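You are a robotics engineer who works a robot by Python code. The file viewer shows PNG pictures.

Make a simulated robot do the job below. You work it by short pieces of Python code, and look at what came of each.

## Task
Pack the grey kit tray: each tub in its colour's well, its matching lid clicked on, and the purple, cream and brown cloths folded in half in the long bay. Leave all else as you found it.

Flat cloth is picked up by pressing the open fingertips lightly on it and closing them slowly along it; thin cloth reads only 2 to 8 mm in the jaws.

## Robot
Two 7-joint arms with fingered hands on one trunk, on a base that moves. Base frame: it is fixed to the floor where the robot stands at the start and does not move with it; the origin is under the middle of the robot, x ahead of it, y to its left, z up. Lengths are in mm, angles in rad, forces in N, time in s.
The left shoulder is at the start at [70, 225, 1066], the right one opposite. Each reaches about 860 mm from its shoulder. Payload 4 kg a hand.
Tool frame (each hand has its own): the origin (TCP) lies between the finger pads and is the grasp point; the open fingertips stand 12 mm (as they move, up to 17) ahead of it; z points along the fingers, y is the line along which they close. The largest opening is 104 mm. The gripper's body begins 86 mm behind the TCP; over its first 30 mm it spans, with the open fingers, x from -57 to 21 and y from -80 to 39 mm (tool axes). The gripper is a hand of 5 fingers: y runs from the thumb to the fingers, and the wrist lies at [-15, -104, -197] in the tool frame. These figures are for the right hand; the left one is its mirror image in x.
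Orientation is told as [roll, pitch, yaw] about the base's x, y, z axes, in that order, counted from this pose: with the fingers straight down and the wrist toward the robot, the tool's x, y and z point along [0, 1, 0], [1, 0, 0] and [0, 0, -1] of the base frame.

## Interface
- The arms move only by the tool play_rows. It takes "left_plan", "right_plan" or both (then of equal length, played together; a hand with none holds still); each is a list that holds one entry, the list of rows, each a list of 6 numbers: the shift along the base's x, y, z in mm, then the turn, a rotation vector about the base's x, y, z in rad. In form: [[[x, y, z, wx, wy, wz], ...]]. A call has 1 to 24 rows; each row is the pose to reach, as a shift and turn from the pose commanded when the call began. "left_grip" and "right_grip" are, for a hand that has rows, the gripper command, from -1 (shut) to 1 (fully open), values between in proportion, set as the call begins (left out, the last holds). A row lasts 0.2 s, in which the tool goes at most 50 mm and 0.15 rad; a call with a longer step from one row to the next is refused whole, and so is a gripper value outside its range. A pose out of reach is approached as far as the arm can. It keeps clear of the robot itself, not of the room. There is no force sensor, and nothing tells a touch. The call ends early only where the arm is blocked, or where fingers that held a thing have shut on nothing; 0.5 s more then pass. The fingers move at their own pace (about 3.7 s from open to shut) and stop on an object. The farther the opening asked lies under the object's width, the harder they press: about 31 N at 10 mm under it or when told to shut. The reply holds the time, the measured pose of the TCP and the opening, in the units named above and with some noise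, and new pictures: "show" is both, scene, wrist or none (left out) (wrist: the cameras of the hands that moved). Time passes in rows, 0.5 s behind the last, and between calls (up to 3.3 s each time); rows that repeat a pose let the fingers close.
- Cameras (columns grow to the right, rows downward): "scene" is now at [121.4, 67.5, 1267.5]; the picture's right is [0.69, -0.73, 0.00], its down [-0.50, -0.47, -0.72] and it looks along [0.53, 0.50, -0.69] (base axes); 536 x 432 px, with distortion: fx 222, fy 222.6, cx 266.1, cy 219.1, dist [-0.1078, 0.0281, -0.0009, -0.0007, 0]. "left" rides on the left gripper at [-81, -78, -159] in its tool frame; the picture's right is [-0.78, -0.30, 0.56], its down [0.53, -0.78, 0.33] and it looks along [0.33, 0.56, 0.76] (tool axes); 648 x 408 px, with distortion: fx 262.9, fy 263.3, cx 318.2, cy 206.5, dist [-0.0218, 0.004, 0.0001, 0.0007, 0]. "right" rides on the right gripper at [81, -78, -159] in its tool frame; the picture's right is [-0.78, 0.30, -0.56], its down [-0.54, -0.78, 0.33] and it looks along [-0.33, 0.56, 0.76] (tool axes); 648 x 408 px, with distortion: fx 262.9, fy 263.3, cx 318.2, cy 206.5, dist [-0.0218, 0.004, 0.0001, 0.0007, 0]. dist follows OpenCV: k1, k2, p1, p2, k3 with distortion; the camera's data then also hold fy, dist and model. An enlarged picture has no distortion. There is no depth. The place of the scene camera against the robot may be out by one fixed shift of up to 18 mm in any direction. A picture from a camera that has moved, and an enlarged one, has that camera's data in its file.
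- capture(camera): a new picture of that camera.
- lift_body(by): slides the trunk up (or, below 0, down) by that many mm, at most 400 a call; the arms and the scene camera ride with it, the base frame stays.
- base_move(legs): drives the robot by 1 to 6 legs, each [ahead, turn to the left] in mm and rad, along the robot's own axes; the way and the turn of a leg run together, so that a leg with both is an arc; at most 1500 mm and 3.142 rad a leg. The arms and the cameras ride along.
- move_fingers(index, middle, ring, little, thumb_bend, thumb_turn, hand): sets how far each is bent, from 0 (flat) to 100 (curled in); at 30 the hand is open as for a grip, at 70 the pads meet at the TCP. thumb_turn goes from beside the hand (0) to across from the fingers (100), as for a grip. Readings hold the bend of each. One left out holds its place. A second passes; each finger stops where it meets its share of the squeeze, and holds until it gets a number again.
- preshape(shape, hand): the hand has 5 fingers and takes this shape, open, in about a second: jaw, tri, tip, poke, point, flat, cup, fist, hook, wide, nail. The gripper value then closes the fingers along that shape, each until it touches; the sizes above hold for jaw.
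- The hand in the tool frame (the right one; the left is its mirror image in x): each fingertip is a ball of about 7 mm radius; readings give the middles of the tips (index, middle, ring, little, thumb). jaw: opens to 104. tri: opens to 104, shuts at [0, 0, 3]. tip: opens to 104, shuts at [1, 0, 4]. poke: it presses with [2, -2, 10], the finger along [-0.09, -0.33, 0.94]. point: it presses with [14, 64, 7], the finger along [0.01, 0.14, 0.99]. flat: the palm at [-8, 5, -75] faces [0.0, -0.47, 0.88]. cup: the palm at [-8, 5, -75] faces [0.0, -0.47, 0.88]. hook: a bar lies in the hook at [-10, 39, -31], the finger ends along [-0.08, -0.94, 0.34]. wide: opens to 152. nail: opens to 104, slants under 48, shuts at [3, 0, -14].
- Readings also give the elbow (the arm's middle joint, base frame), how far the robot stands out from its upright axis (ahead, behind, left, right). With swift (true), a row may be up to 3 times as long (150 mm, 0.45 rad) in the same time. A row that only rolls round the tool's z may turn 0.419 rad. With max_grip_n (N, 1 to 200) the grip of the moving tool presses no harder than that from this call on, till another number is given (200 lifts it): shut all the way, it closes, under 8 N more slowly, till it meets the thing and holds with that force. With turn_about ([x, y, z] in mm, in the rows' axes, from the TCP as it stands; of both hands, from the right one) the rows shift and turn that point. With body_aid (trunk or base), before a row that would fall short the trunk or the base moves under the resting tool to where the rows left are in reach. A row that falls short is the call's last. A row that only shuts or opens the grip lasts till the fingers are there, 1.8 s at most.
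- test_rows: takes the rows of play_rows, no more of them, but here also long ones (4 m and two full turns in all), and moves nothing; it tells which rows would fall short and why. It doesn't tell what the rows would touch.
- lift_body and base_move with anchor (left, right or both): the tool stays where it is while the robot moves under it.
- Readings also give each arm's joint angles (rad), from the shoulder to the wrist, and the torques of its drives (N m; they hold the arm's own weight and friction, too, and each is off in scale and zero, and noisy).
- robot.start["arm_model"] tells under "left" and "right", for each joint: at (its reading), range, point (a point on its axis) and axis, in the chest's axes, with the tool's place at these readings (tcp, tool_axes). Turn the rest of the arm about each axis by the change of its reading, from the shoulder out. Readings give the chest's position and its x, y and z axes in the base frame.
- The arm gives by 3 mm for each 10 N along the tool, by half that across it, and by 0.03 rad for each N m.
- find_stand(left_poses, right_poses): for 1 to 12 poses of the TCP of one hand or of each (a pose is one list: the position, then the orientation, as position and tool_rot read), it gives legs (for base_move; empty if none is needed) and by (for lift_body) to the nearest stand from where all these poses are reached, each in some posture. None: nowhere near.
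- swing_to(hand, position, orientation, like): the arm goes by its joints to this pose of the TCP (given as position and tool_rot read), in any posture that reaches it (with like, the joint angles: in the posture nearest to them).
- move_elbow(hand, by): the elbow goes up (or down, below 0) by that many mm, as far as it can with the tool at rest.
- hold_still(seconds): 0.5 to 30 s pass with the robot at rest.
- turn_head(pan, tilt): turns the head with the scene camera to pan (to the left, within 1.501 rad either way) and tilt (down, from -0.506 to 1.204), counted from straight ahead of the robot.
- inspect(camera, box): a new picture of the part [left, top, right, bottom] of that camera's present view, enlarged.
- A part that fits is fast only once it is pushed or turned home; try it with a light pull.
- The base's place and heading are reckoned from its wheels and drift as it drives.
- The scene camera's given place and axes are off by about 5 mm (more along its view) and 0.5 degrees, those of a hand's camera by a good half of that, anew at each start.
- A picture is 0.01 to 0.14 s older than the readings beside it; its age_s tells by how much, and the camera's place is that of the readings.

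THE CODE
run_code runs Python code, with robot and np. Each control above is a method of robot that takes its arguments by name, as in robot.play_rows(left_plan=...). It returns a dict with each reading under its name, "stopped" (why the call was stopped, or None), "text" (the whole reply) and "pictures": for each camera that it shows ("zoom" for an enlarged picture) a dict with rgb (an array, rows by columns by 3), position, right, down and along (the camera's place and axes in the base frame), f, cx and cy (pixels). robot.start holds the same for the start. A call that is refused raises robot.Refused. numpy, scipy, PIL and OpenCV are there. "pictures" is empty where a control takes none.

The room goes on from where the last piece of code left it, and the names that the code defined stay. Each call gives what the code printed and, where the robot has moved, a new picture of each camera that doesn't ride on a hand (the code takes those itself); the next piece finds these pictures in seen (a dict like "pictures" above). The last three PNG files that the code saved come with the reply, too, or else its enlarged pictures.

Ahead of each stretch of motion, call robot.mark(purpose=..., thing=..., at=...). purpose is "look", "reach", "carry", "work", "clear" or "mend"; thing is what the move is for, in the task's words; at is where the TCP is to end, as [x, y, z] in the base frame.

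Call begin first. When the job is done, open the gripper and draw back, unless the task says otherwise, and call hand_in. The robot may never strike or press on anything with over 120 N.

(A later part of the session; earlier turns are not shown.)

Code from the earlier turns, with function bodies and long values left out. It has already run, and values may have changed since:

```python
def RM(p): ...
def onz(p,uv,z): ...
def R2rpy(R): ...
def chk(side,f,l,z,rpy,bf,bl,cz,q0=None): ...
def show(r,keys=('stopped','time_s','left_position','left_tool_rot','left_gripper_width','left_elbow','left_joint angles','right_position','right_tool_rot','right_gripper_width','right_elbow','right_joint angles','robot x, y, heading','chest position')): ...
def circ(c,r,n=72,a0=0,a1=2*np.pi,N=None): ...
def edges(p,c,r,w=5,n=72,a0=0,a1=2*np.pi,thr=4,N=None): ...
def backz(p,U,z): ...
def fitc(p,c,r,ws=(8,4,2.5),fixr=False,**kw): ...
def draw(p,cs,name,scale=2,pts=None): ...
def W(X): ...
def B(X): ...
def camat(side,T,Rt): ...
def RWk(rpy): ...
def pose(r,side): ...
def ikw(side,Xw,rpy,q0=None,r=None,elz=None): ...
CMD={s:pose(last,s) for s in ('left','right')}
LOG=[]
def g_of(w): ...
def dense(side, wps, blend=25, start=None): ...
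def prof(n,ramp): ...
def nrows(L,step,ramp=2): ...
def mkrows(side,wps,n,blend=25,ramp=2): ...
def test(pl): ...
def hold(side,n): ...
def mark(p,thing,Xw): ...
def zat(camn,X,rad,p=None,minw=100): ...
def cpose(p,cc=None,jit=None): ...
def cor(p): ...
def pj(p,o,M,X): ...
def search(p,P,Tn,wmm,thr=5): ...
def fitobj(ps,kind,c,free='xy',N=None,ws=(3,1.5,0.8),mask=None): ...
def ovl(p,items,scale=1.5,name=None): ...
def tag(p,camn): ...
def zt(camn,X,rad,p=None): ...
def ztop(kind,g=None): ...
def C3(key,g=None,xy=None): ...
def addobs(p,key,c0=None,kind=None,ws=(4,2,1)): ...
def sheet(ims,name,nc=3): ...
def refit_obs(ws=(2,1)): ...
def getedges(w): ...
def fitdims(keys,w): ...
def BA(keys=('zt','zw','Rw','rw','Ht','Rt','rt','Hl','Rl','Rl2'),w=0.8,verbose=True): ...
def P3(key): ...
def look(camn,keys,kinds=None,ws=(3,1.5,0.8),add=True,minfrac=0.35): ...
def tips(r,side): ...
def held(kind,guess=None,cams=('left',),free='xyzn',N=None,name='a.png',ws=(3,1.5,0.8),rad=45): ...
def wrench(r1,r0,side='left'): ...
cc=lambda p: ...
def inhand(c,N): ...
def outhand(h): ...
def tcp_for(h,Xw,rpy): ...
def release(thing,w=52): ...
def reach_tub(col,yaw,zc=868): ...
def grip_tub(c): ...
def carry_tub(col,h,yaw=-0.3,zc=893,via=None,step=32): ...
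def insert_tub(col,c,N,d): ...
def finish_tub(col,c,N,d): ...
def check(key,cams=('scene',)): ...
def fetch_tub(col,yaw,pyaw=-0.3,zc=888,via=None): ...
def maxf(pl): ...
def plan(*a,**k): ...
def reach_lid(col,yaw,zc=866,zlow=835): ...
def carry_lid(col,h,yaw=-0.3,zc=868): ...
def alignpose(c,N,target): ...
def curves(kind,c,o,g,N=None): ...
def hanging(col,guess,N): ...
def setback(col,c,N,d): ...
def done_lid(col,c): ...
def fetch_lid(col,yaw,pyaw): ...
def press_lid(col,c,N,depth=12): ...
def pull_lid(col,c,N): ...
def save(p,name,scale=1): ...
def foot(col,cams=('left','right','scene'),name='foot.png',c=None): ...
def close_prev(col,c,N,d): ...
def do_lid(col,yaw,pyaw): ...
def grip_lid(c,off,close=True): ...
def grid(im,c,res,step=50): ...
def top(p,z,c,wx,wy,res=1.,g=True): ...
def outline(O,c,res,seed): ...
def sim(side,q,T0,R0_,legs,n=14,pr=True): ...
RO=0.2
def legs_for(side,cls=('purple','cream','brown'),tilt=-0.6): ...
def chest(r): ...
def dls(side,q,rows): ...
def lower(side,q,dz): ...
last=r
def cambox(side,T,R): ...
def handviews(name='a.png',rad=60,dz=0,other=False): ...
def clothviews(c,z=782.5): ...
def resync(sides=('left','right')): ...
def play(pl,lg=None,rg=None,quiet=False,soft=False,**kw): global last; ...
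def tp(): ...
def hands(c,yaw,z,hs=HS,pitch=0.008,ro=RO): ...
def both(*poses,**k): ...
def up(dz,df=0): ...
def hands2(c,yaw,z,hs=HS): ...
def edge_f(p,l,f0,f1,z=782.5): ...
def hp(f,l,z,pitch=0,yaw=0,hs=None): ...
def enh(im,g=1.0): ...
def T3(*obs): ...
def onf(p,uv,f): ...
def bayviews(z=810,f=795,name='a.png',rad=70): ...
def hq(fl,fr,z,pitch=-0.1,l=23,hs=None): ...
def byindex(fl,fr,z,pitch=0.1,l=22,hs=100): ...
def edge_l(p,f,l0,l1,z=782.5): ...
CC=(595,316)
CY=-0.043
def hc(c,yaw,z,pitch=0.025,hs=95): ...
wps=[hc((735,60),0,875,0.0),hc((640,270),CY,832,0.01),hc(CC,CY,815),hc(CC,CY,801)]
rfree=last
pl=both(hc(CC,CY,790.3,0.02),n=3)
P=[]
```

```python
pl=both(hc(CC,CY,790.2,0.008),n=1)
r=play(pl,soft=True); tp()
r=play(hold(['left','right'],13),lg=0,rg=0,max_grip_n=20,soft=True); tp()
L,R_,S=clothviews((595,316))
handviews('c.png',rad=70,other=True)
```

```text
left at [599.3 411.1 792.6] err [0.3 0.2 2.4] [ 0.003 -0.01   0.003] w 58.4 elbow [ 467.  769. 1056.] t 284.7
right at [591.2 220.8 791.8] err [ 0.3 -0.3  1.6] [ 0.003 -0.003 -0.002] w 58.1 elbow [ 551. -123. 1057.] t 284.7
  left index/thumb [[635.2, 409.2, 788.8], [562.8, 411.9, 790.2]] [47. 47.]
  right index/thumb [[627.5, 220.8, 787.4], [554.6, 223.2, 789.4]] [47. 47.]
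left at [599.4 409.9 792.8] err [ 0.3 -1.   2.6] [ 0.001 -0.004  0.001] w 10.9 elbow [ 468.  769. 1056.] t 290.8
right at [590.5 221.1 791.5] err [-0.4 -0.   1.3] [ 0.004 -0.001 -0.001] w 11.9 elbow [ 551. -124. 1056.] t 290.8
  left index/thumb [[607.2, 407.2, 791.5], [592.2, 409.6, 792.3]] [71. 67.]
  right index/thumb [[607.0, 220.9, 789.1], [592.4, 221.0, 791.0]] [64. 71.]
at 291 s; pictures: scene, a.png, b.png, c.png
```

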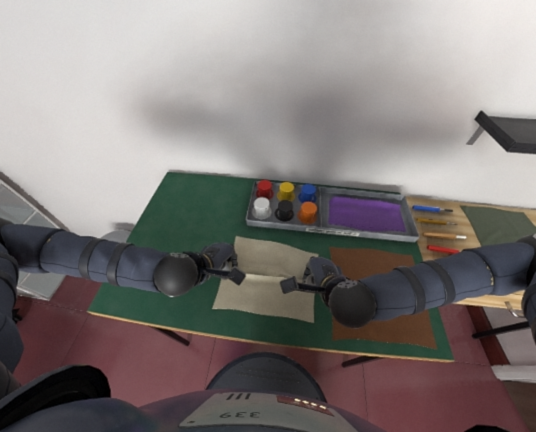

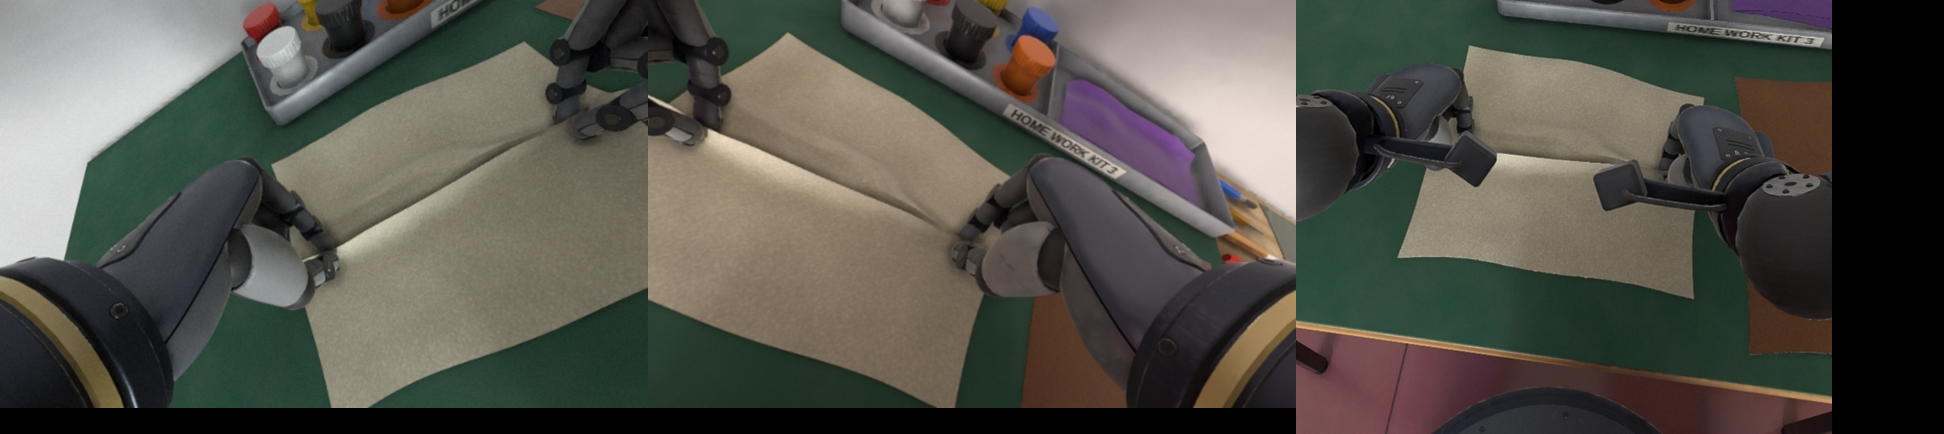

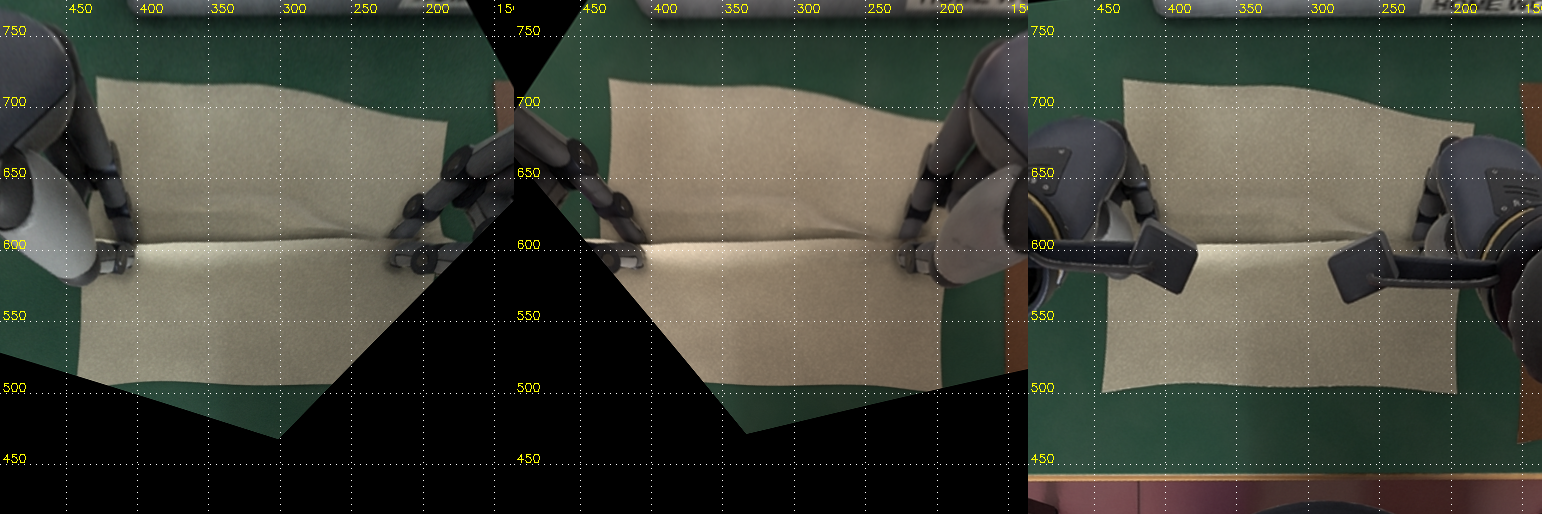

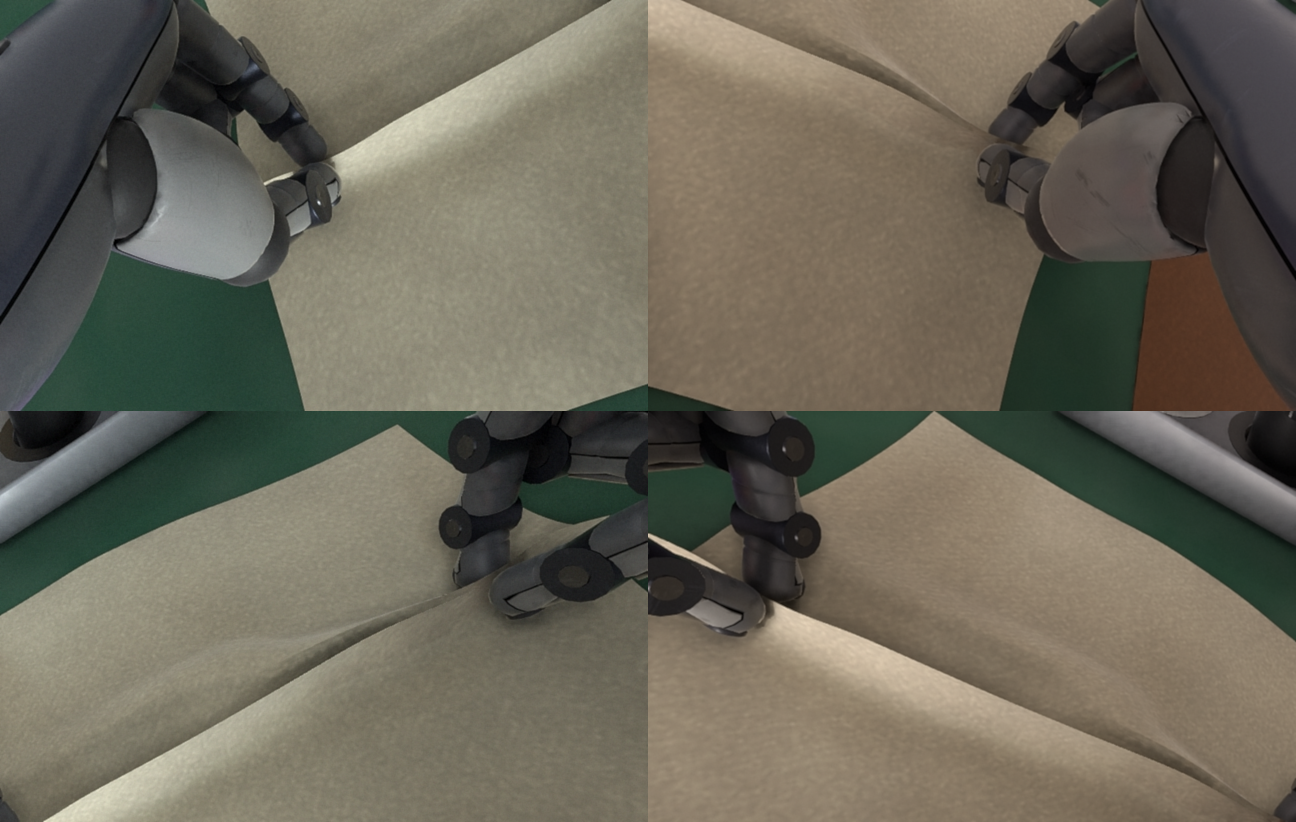

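```python
P=[zt('left',B([602,215,792]),35),zt('right',B([602,232,792]),35),zt('right',B([600,415,792]),35),zt('left',B([600,400,792]),35)]
sheet([enh(p['rgb']) for p in P],'a.png',2)
S=zt('scene',B([594,316,782]),210)
for l_ in (425,411,380,316,250,221,205):
    n_=edge_f(S,l_,480,530); f_=edge_f(L,l_,675,740); f2=edge_f(R_,l_,675,740); print(l_,n_,f_,f2)
print(last['text'][:1500])
```

```text
425 (502.5, 0.08) (722.5, 0.05) (721.0, 0.06)
411 (504.5, 0.08) (720.5, 0.05) (718.5, 0.05)
380 (506.5, 0.08) (718.5, 0.06) (717.5, 0.06)
316 (503.5, 0.1) (717.5, 0.07) (716.0, 0.06)
250 (504.0, 0.1) (703.5, 0.05) (702.0, 0.05)
221 (501.0, 0.1) (696.0, 0.07) (694.5, 0.06)
205 (499.0, 0.09) (693.0, 0.06) (692.5, 0.05)
time_s: 290.8
left_position: [406.7, 601.6, 792.8]
left_tool_rot: [-0.199, 0.004, 0.335]
left_gripper_width: 10.9
left_shape: tip
left_bend: [71.0, 100.0, 100.0, 100.0, 67.0, 100.0]
left_fingertips: [[-2.1, 7.9, 1.7], [8.0, -2.7, -58.8], [24.0, -2.7, -66.1], [37.4, -5.4, -69.8], [-0.5, -7.2, 0.6]]
left_joint angles: [1.11, 0.955, -1.806, 2.391, 0.255, -1.204, 1.747]
left_joint torques: [9.93, 1.6, 4.25, 1.73, -0.13, -0.19, -0.22]
left_elbow: [153.0, 887.0, 1056.0]
right_position: [467.9, 422.7, 791.5]
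right_tool_rot: [0.204, 0.007, 0.333]
right_gripper_width: 11.9
right_shape: tip
right_bend: [64.0, 100.0, 100.0, 100.0, 71.0, 100.0]
right_fingertips: [[0.1, 16.5, 2.4], [-8.3, -2.8, -59.6], [-25.3, -3.4, -64.9], [-37.0, -5.9, -69.7], [-0.1, 1.9, 0.5]]
right_joint angles: [1.241, 0.649, -1.969, 2.363, -2.864, 1.443, -1.072]
right_joint torques: [12.57, -0.41, 6.33, 4.4, -0.51, 0.43, -0.21]
right_elbow: [558.0, 87.0, 1056.0]
left joints allow a turn about the tool's z of: [1.222, -1.396]
right joints allow a turn about the tool's z of: [5.585, 0.0]
trunk travel left (down, up): [-646.0, 294.0]
robot x, y, heading: [102.8, 343.4, 0.388]
stands out: [420.0, 270.0, 550.0, 480.0]
chest position: [100.3, 344.0, 1151.8]
chest axes: [[0.9265, 0.3763, 0.0006], [-0.3763, 0.9265, 0.0001], [-0.0005, -0.0003, 1.0]]
head pan, tilt: [0.119, 0.901]
at 291 s; pictures: a.png
```

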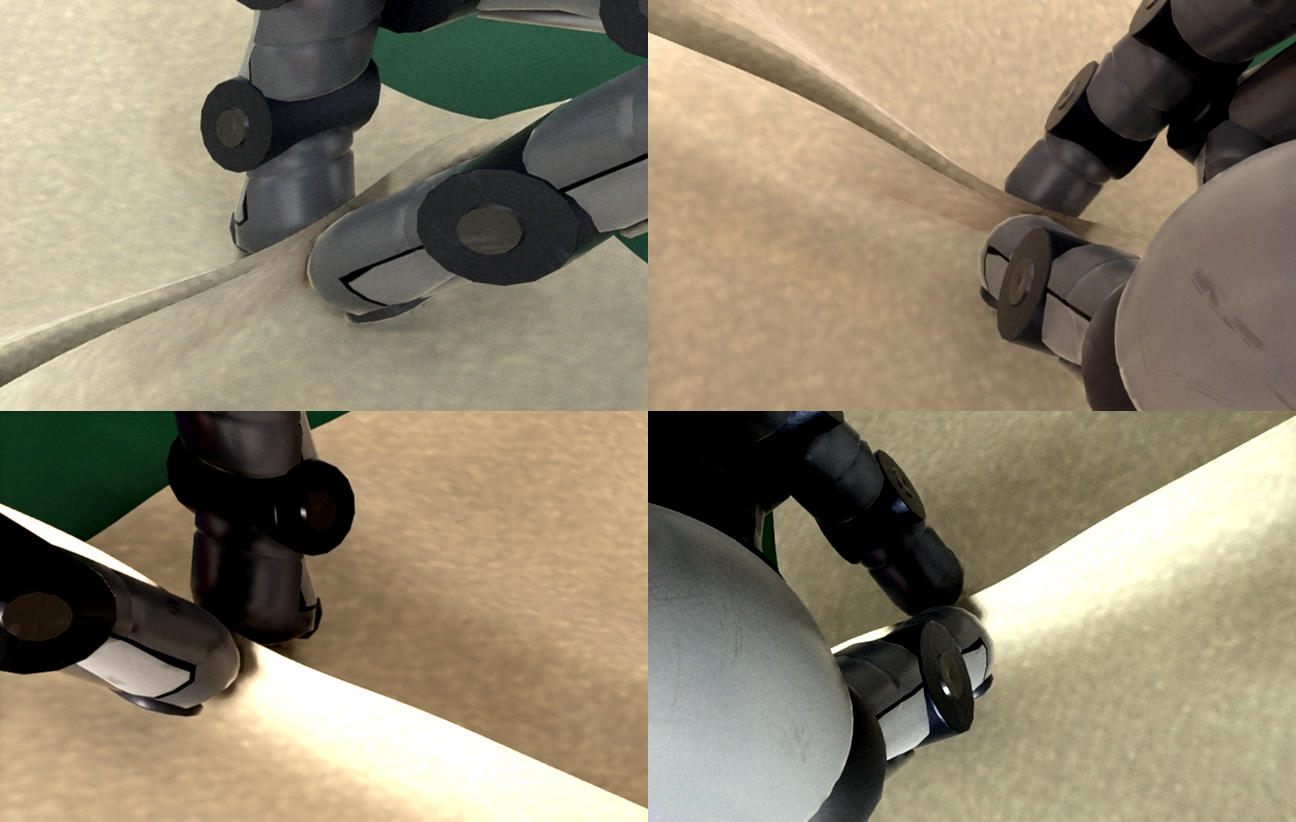

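```python
mark('carry','cream cloth',[603,316,828])
pl=plan(left=[([599.5,410.5,808],None),([603,411,828],[-0.2,0.0,-0.02])],right=[([591,221,808],None),([594,220,828],[0.2,0.0,-0.02])],step=10)
print(len(pl['left']))
r=play(pl,soft=True); tp()
L,R_,S=clothviews((600,316))
handviews('c.png',rad=70,other=True)
```

```text
6
left at [603.5 410.7 828. ] err [ 0.5 -0.3  0. ] [ 0.003 -0.002 -0.003] w 10.6 elbow [ 472.  772. 1070.] t 292.4
right at [594.3 219.9 827.9] err [ 0.3 -0.1 -0.1] [0.004 0.002 0.001] w 10.9 elbow [ 555. -130. 1082.] t 292.4
  left index/thumb [[611.3, 408.1, 826.8], [596.3, 410.3, 827.5]] [71. 67.]
  right index/thumb [[610.5, 220.6, 825.0], [596.8, 220.5, 827.0]] [63. 70.]
at 293 s; pictures: scene, a.png, b.png, c.png
```

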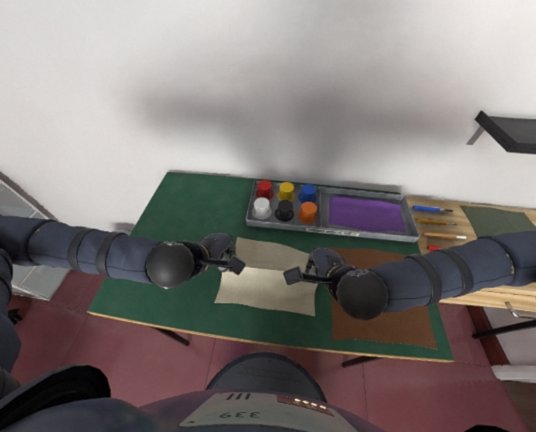

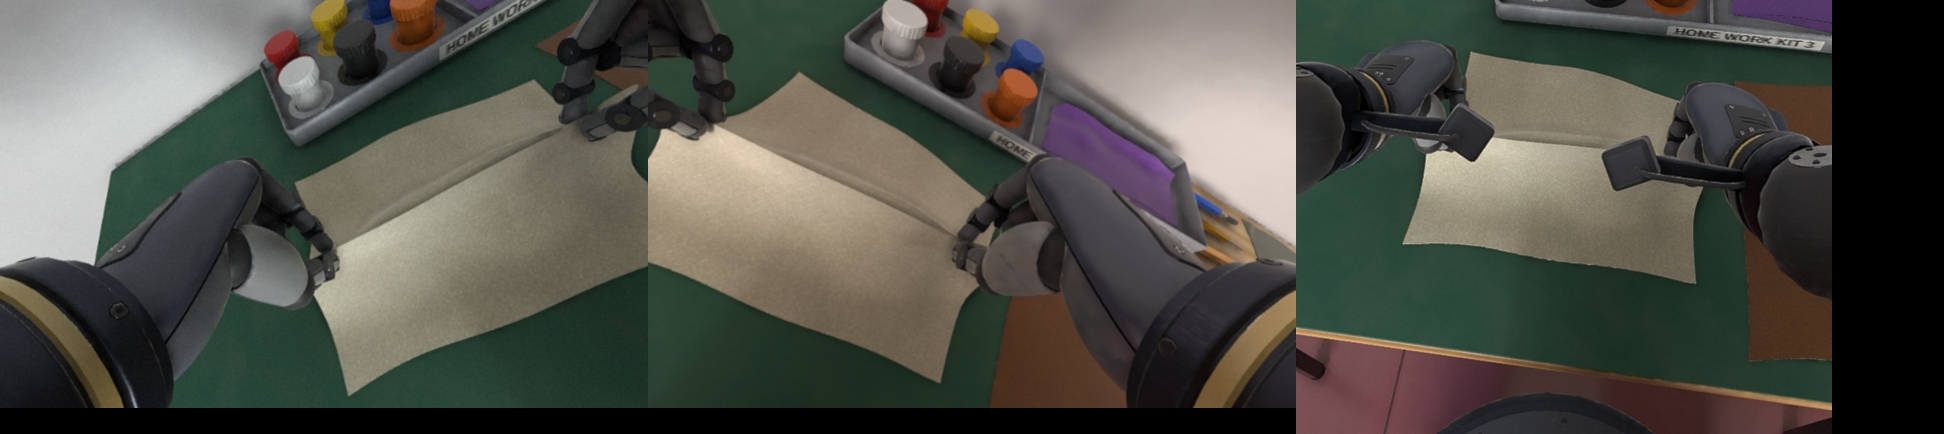

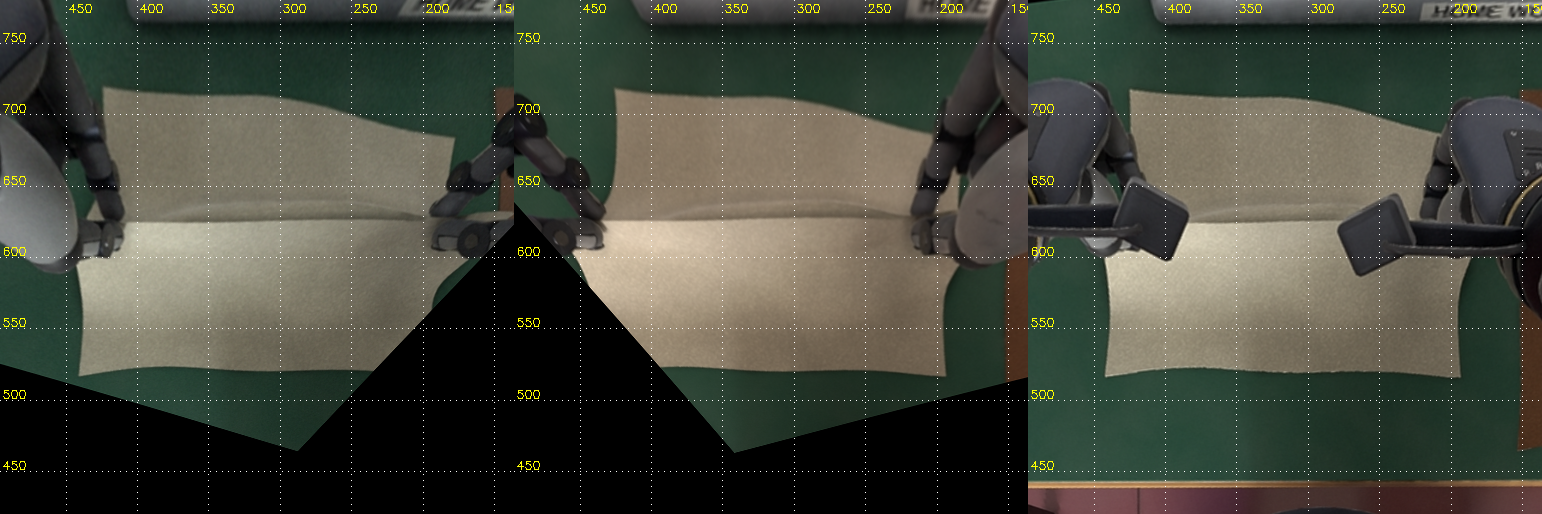

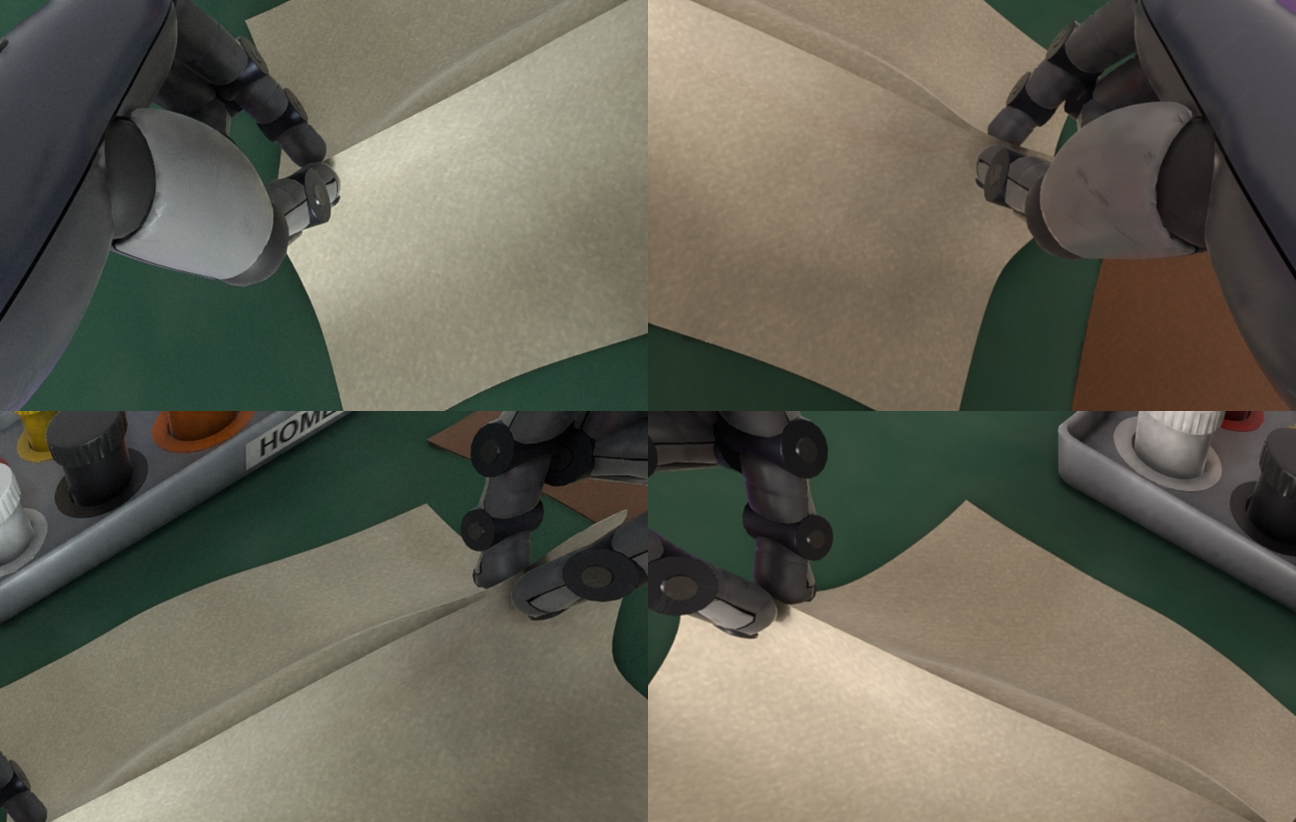

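```python
def hx(fl,fr,z,pitch=-0.1,l=24,hs=95.3):
    # fl, fr: where the pinches (not the TCPs) are to be
    return {'left':([fl-OFF[0],l+hs,z+OFF[2]],[-RO,pitch,0]),'right':([fr-OFF[1],l-hs,z+OFF[3]],[RO,pitch,0])}
OFF=[0.4,9.2,0,0]
wps=[hx(645,645,882,-0.06,315),hx(695,695,950,-0.12,308),hx(718,718,968,-0.12,135),hx(745,745,970,-0.12,52),hx(786,786,962,-0.12,41)]
for s_ in ('left','right'):
    q=last[s_+'_joint angles']
    sim(s_,q,*CMD[s_],[(str(i),[w[s_]]) for i,w in enumerate(wps+[hx(786,786,900),hx(885,885,812,0)])])
pl=both(*wps,step=36,blend=35,ramp=3); print(len(pl['left']))
test(pl)
```

```text
l 0              [ 1.31  0.96 -1.66  2.44  0.52 -1.3   1.68] elbow [ 483.  770. 1097.] minz 1071.0 err 0.1 tight [(4, 0.06)]
l 1              [ 1.46  0.92 -1.55  2.35  0.72 -1.3   1.58] elbow [ 501.  761. 1129.] minz 1098.0 err 0.1 tight [(4, 0.08)]
l 2              [ 1.51  0.31 -1.53  2.01  0.74 -1.52  1.75] elbow [ 607.  594. 1132.] minz 1128.0 err 0.2 tight []
l 3              [ 1.52  0.06 -1.53  1.71  0.74 -1.49  1.71] elbow [ 618.  512. 1135.] minz 1132.0 err 0.1 tight []
l 4              [ 1.51  0.02 -1.54  1.53  0.74 -1.38  1.62] elbow [ 618.  498. 1131.] minz 1131.0 err 0.1 tight []
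l 5              [ 1.41 -0.04 -1.61  1.44  0.67 -1.31  1.66] elbow [ 613.  479. 1099.] minz 1099.0 err 0.0 tight []
l 6              [ 1.29 -0.24 -1.6   0.71  0.82 -0.92  1.26] elbow [ 592.  413. 1063.] minz 1063.0 err 0.1 tight []
r 0              [ 1.47  0.7  -1.84  2.41 -2.61  1.41 -1.2 ] elbow [ 557. -138. 1121.] minz 1083.0 err 0.1 tight [(4, 0.08), (5, 0.11)]
r 1              [ 1.63  0.75 -1.73  2.34 -2.42  1.35 -1.34] elbow [ 549. -149. 1163.] minz 1123.0 err 0.1 tight [(4, 0.1)]
r 2              [ 1.72  1.34 -1.76  2.3  -2.19  0.97 -1.91] elbow [ 390. -257. 1162.] minz 1162.0 err 0.2 tight []
r 3              [ 1.74  1.47 -1.76  2.1  -1.97  0.83 -2.28] elbow [ 349. -267. 1157.] minz 1157.0 err 0.1 tight []
r 4              [ 1.71  1.37 -1.78  1.94 -1.92  0.78 -2.35] elbow [ 380. -260. 1160.] minz 1157.0 err 0.1 tight []
r 5              [ 1.61  1.36 -1.84  1.87 -1.99  0.63 -2.35] elbow [ 383. -259. 1150.] minz 1150.0 err 0.0 tight []
r 6              [ 1.45  0.97 -1.87  1.3  -1.63  0.5  -2.66] elbow [ 495. -201. 1122.] minz 1122.0 err 0.1 tight []
16
every row is in reach
left fingertips at the last pose, as now bent (base frame): [[688.0, 416.0, 961.0], [665.0, 431.0, 1018.0], [656.0, 447.0, 1021.0], [651.0, 458.0, 1022.0], [675.0, 412.0, 960.0]]
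right fingertips at the last pose, as now bent (base frame): [[757.0, 242.0, 961.0], [741.0, 213.0, 1018.0], [746.0, 196.0, 1021.0], [750.0, 184.0, 1022.0], [744.0, 236.0, 961.0]]
at 293 s; pictures: scene
```

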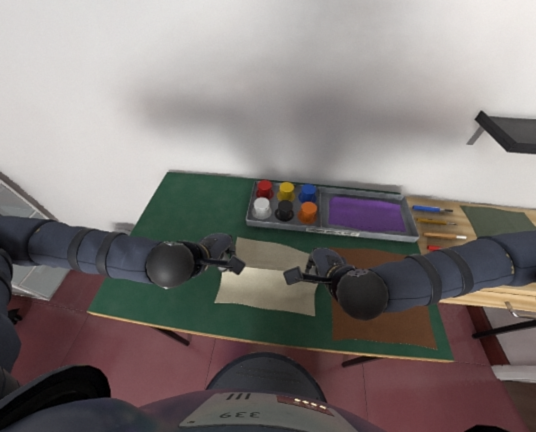

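```python
mark('carry','cream cloth',[786,41,962])
pl=both(*wps,step=30,blend=35,ramp=3); print(len(pl['left']))
r=play(pl,soft=True); tp()
ZL1,ZL2,ZR1,ZR2=[zt('scene',B([790,145,850]),70),zt('right',B([790,145,850]),70),zt('scene',B([790,-75,850]),70),zt('left',B([790,-75,850]),70)]
sheet([enh(p['rgb']) for p in (ZL1,ZL2,ZR1,ZR2)],'a.png',2)
```

```text
18
left at [785.4 136.2 962. ] err [-0.2 -0.1  0. ] [ 0.001 -0.002 -0.001] w 10.6 elbow [ 618.  498. 1131.] t 297.5
right at [777.3 -54.7 961.8] err [ 0.5 -0.4 -0.2] [0.004 0.001 0.001] w 9.9 elbow [ 380. -260. 1158.] t 297.5
  left index/thumb [[793.4, 133.8, 961.7], [778.3, 135.6, 960.6]] [71. 67.]
  right index/thumb [[794.3, -53.3, 961.4], [779.9, -54.1, 961.2]] [63. 70.]
at 299 s; pictures: scene, a.png
```

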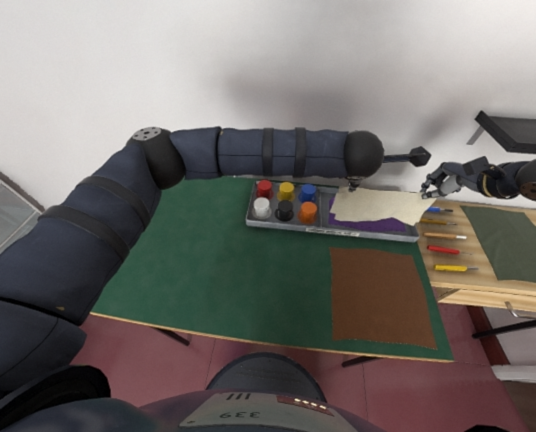

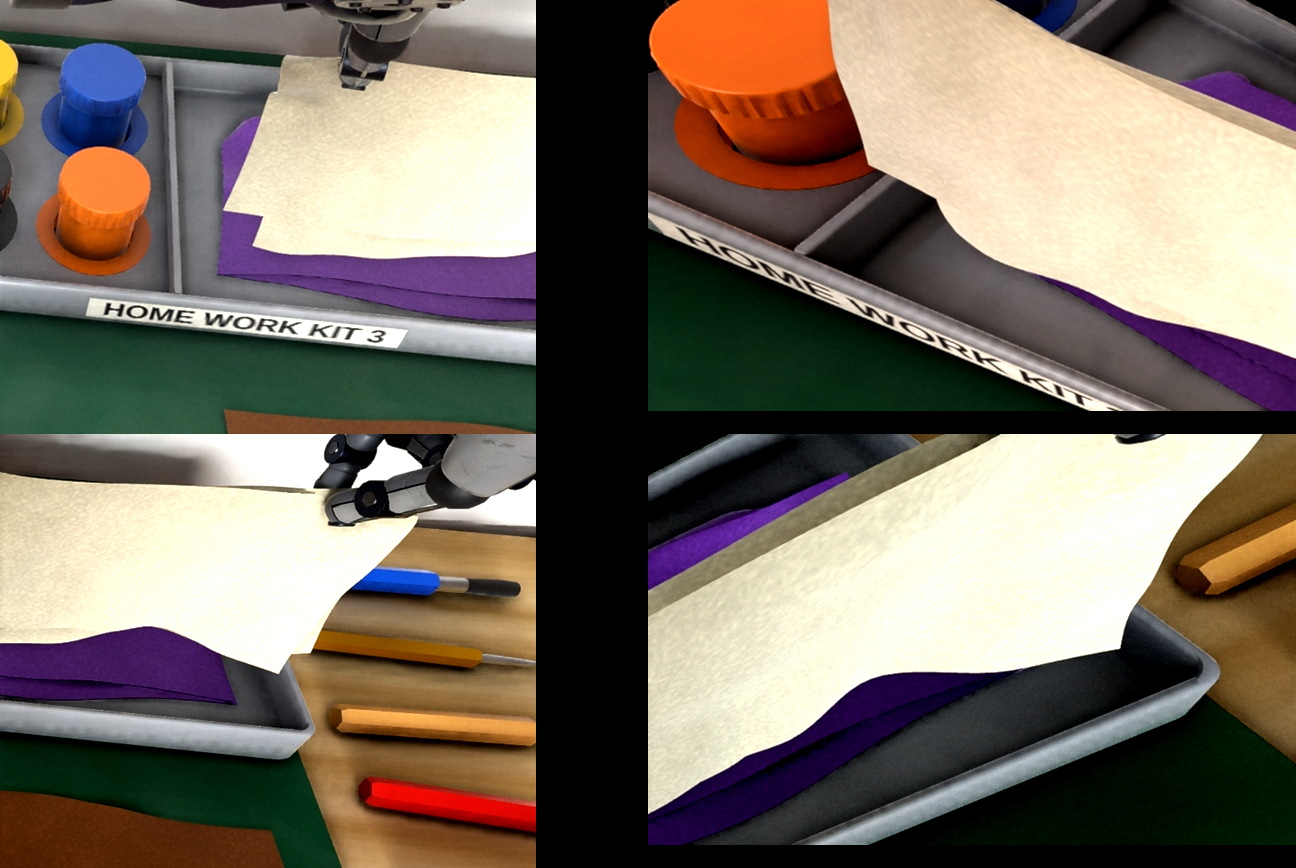

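```python
print('near L',T3((ZL1,(223,211)),(ZL2,(868-648,164))))
print('near R',T3((ZR1,(278,673-434)),(ZR2,(1121-648,648-434))))
print('far L', [onf(ZL1,(253,246),f_) for f_ in (780,790,800)])
print('far R', [onf(ZR1,(311,652-434),f_) for f_ in (780,790,800)])
for uv in [(223,211),(300,224),(400,236),(500,242)]: print('near',W(onz(cor(ZL1),uv,851)).round(1))
for uv in [(0,628),(80,633),(150,626),(210,645),(278,673)]: print('near',W(onz(cor(ZR1),(uv[0],uv[1]-434),851)).round(1))
def enh2(im): 
    x=im.astype(float); return np.clip((x-150)*2.4,0,255).astype(np.uint8)
P=[zt('scene',B([790,145,840]),45),zt('right',B([790,135,835]),45),zt('scene',B([790,-75,845]),45),zt('left',B([790,-60,845]),45)]
sheet([enh2(P[0]['rgb']),enh(P[1]['rgb']),enh2(P[2]['rgb']),enh(P[3]['rgb'])],'a.png',2)
```

```text
near L (array([788.6, 162.9, 847.6]), [1.9, 1.9])
near R (array([773.4, -82.9, 847.7]), [0.5, 0.5])
far L [array([780. , 146.6, 836. ]), array([790., 143., 824.]), array([800. , 139.4, 812.1])]
far R [array([780. , -94.5, 859.4]), array([ 790. , -103.9,  848. ]), array([ 800. , -113.2,  836.6])]
near [787.9 164.3 851. ]
near [784.4 127.3 851. ]
near [783.1  79.6 851. ]
near [785.5  31.8 851. ]
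near [782.6  60.5 851. ]
near [784.7  18.2 851. ]
near [794.6 -20.4 851. ]
near [785.3 -49.2 851. ]
near [770.6 -79.7 851. ]
at 303 s; pictures: a.png
```

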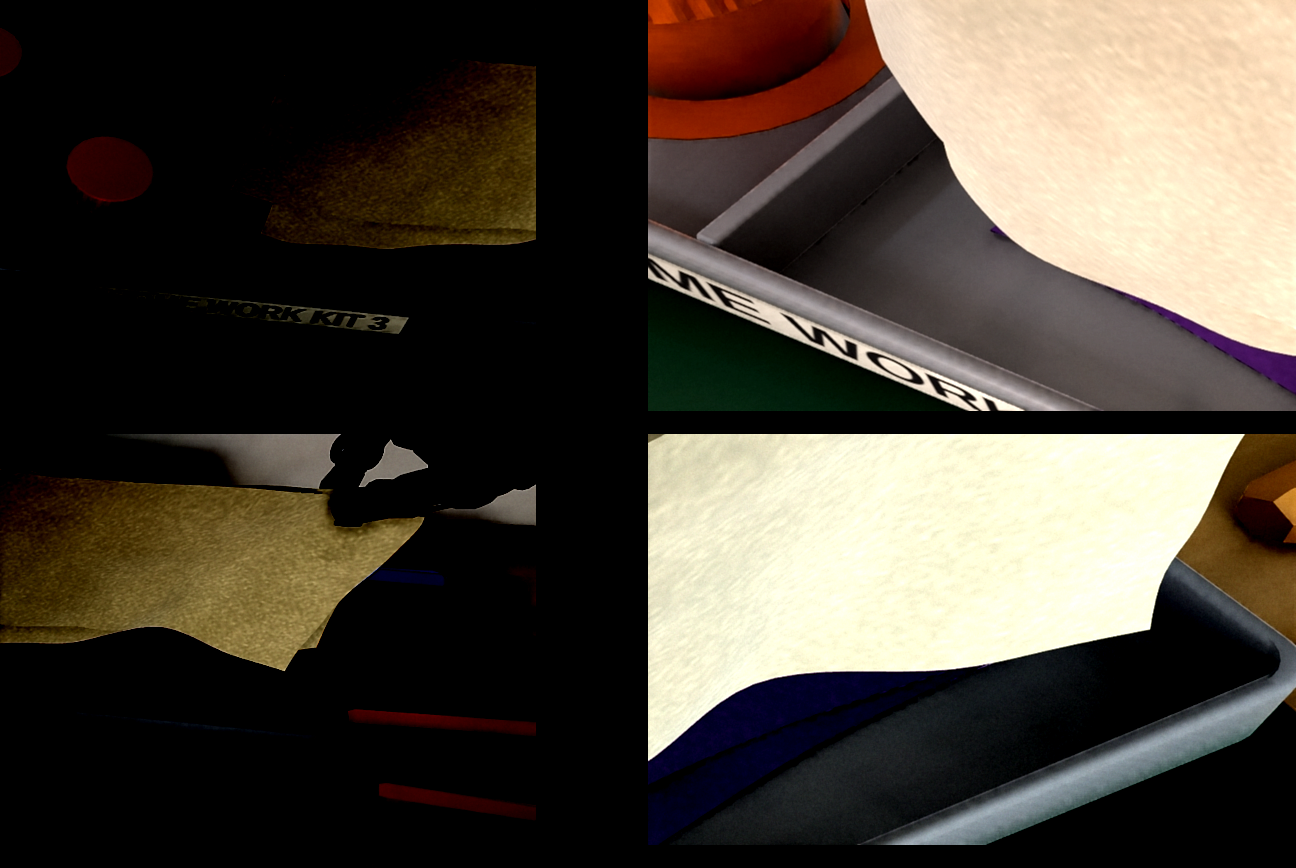

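```python
mark('work','cream cloth',[806,32,913])
pl=both(hx(785,787,936,-0.1,42),hx(785,787,926,-0.1,42),hx(806,802,913,-0.1,32),step=14,blend=8,ramp=2); print(len(pl['left']))
r=play(pl,soft=True)
ZL1,ZL2,ZR1,ZR2=bayviews()
sheet([p['rgb'] for p in (ZL1,ZL2,ZR1,ZR2)],'a.png',2)
```

```text
7
left at [806.1 127.4 912.4] err [ 0.5  0.1 -0.6] [-0.001 -0.001  0.   ] w 5.9 elbow [ 615.  484. 1107.] t 304.6
right at [792.8 -63.9 913. ] err [ 0.  -0.6  0. ] [ 0.003 -0.005  0.001] w 9.9 elbow [ 397. -255. 1152.] t 304.6
at 306 s; pictures: scene, a.png
```

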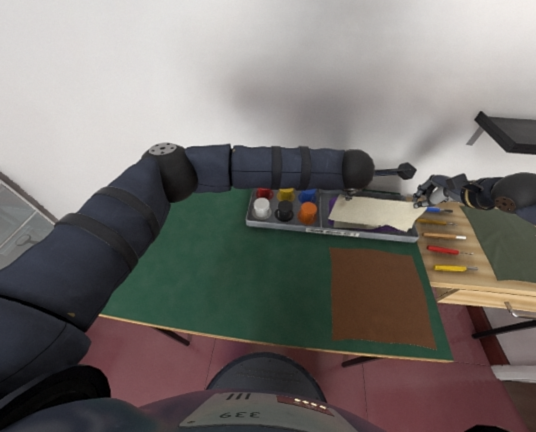

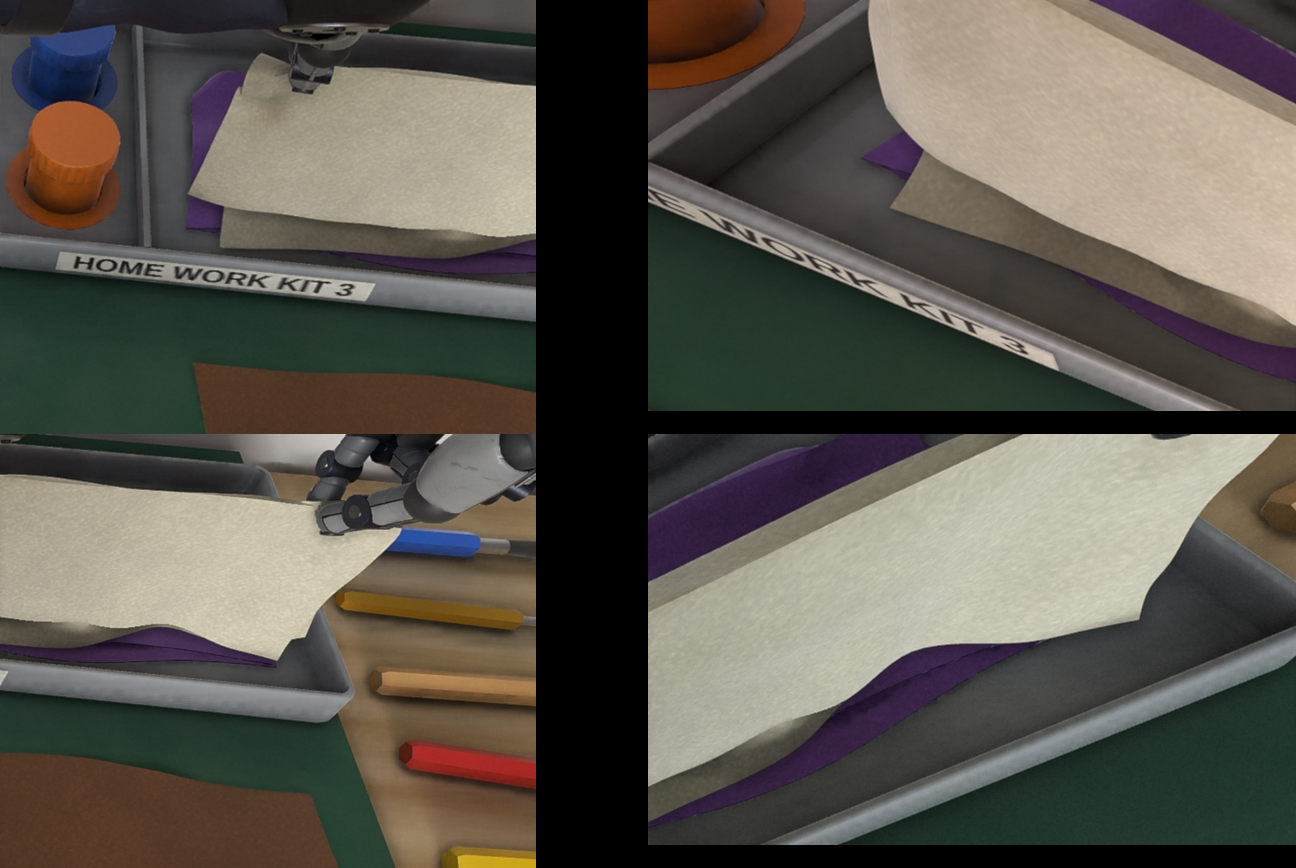

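```python
print('near L',T3((ZL1,(188,193)),(ZL2,(887-648,108))))
print('far L',T3((ZL1,(221,248)),(ZL2,(890-648,207))))
print('near R',T3((ZR1,(278,660-434)),(ZR2,(1139-648,620-434))))
print('far R', [onf(ZR1,(306,636-434),f_) for f_ in (795,805,815)])
for uv in [(890,207),(1000,245),(1100,277),(1200,318),(1295,348)]: print('far',W(onz(cor(ZL2),(uv[0]-648,uv[1]),788)).round(1))
for uv in [(650,815),(750,775),(800,745),(835,708)]: print('far',W(onz(cor(ZR2),(uv[0]-648,uv[1]-434),789)).round(1))
for uv in [(188,193),(280,215),(350,226),(450,232),(500,237)]: print('near',W(onz(cor(ZL1),uv,801)).round(1))
for uv in [(0,620),(90,627),(160,627),(210,641),(278,660)]: print('near',W(onz(cor(ZR1),(uv[0],uv[1]-434),801)).round(1))
```

```text
near L (array([814. , 153. , 797.7]), [0.4, 0.4])
far L (array([788.6, 134.4, 786.1]), [0.3, 0.3])
near R (array([786.9, -86.8, 807. ]), [0.2, 0.2])
far R [array([795. , -96.8, 820.5]), array([ 805. , -105.8,  808.6]), array([ 815. , -114.9,  796.6])]
far [788.3 133.6 788. ]
far [791.2 100.9 788. ]
far [794.8  70.  788. ]
far [795.8  35.4 788. ]
far [799.7   2.4 788. ]
far [795.6  70.1 789. ]
far [794.8  32.2 789. ]
far [797.6  11.9 789. ]
far [804.7  -5.6 789. ]
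near [811.6 154.  801. ]
near [802.8 106.2 801. ]
near [800.1  70.1 801. ]
near [802.9  18.3 801. ]
near [802.9  -7.2 801. ]
near [800.4  61.5 801. ]
near [801.9  10.6 801. ]
near [807.1 -29.6 801. ]
near [800.5 -55.9 801. ]
near [791.7 -90.8 801. ]
at 306 s; pictures: none, as the robot has not moved
```

```python
mark('work','cream cloth',[824,14,879])
pl=both(hx(788,791,907,-0.1,24),hx(788,791,897,-0.1,18),hx(823,826,879,-0.1,14),step=14,blend=6,ramp=2); print(len(pl['left']))
r=play(pl,soft=True)
ZL1,ZL2,ZR1,ZR2=bayviews()
sheet([p['rgb'] for p in (ZL1,ZL2,ZR1,ZR2)],'a.png',2)
```

```text
7
left at [822.2 108.8 879.3] err [-0.4 -0.5  0.3] [-0.001 -0.001  0.   ] w 5.9 elbow [ 608.  459. 1087.] t 307.4
right at [817.  -81.7 878.4] err [ 0.2 -0.4 -0.6] [ 0.003 -0.005  0.001] w 9.9 elbow [ 416. -247. 1144.] t 307.4
at 308 s; pictures: scene, a.png
```

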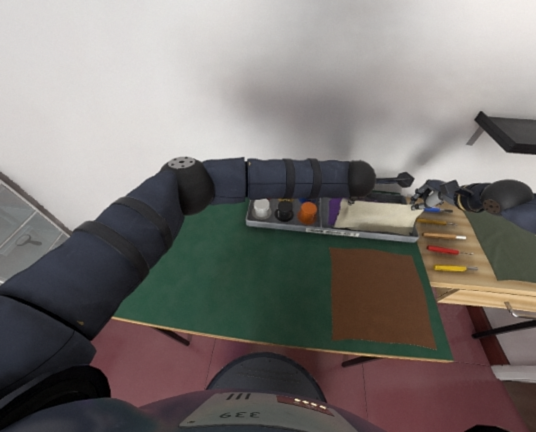

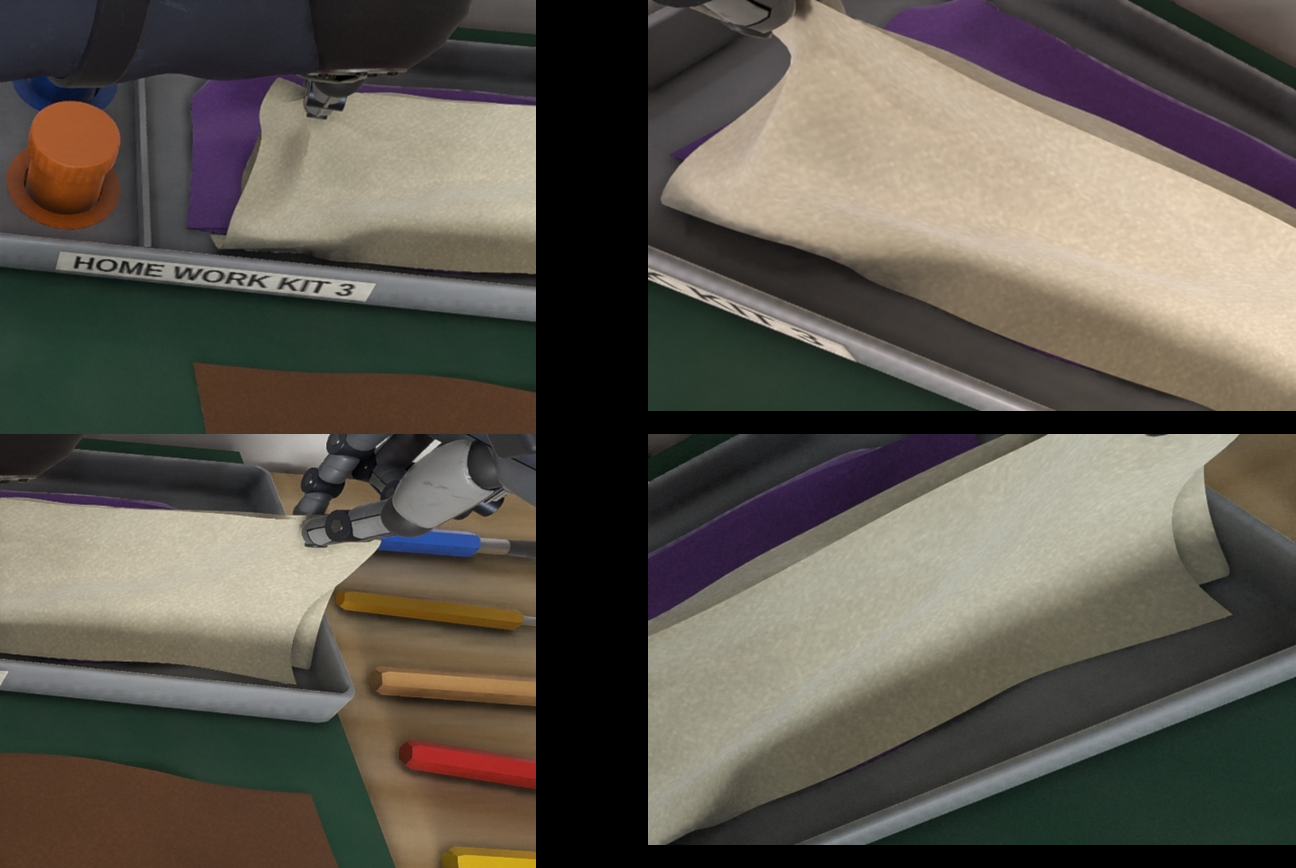

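```python
P=[zt('scene',B([790,115,795]),30),zt('right',B([790,120,797]),35),zt('scene',B([797,-105,797]),30),zt('left',B([797,-105,797]),30),zt('left',B([790,115,797]),45),zt('right',B([797,-100,797]),45)]
sheet([np.clip(p['rgb']*1.5,0,255).astype(np.uint8) for p in P],'a.png',2)
```

```text
at 310 s; pictures: a.png
```

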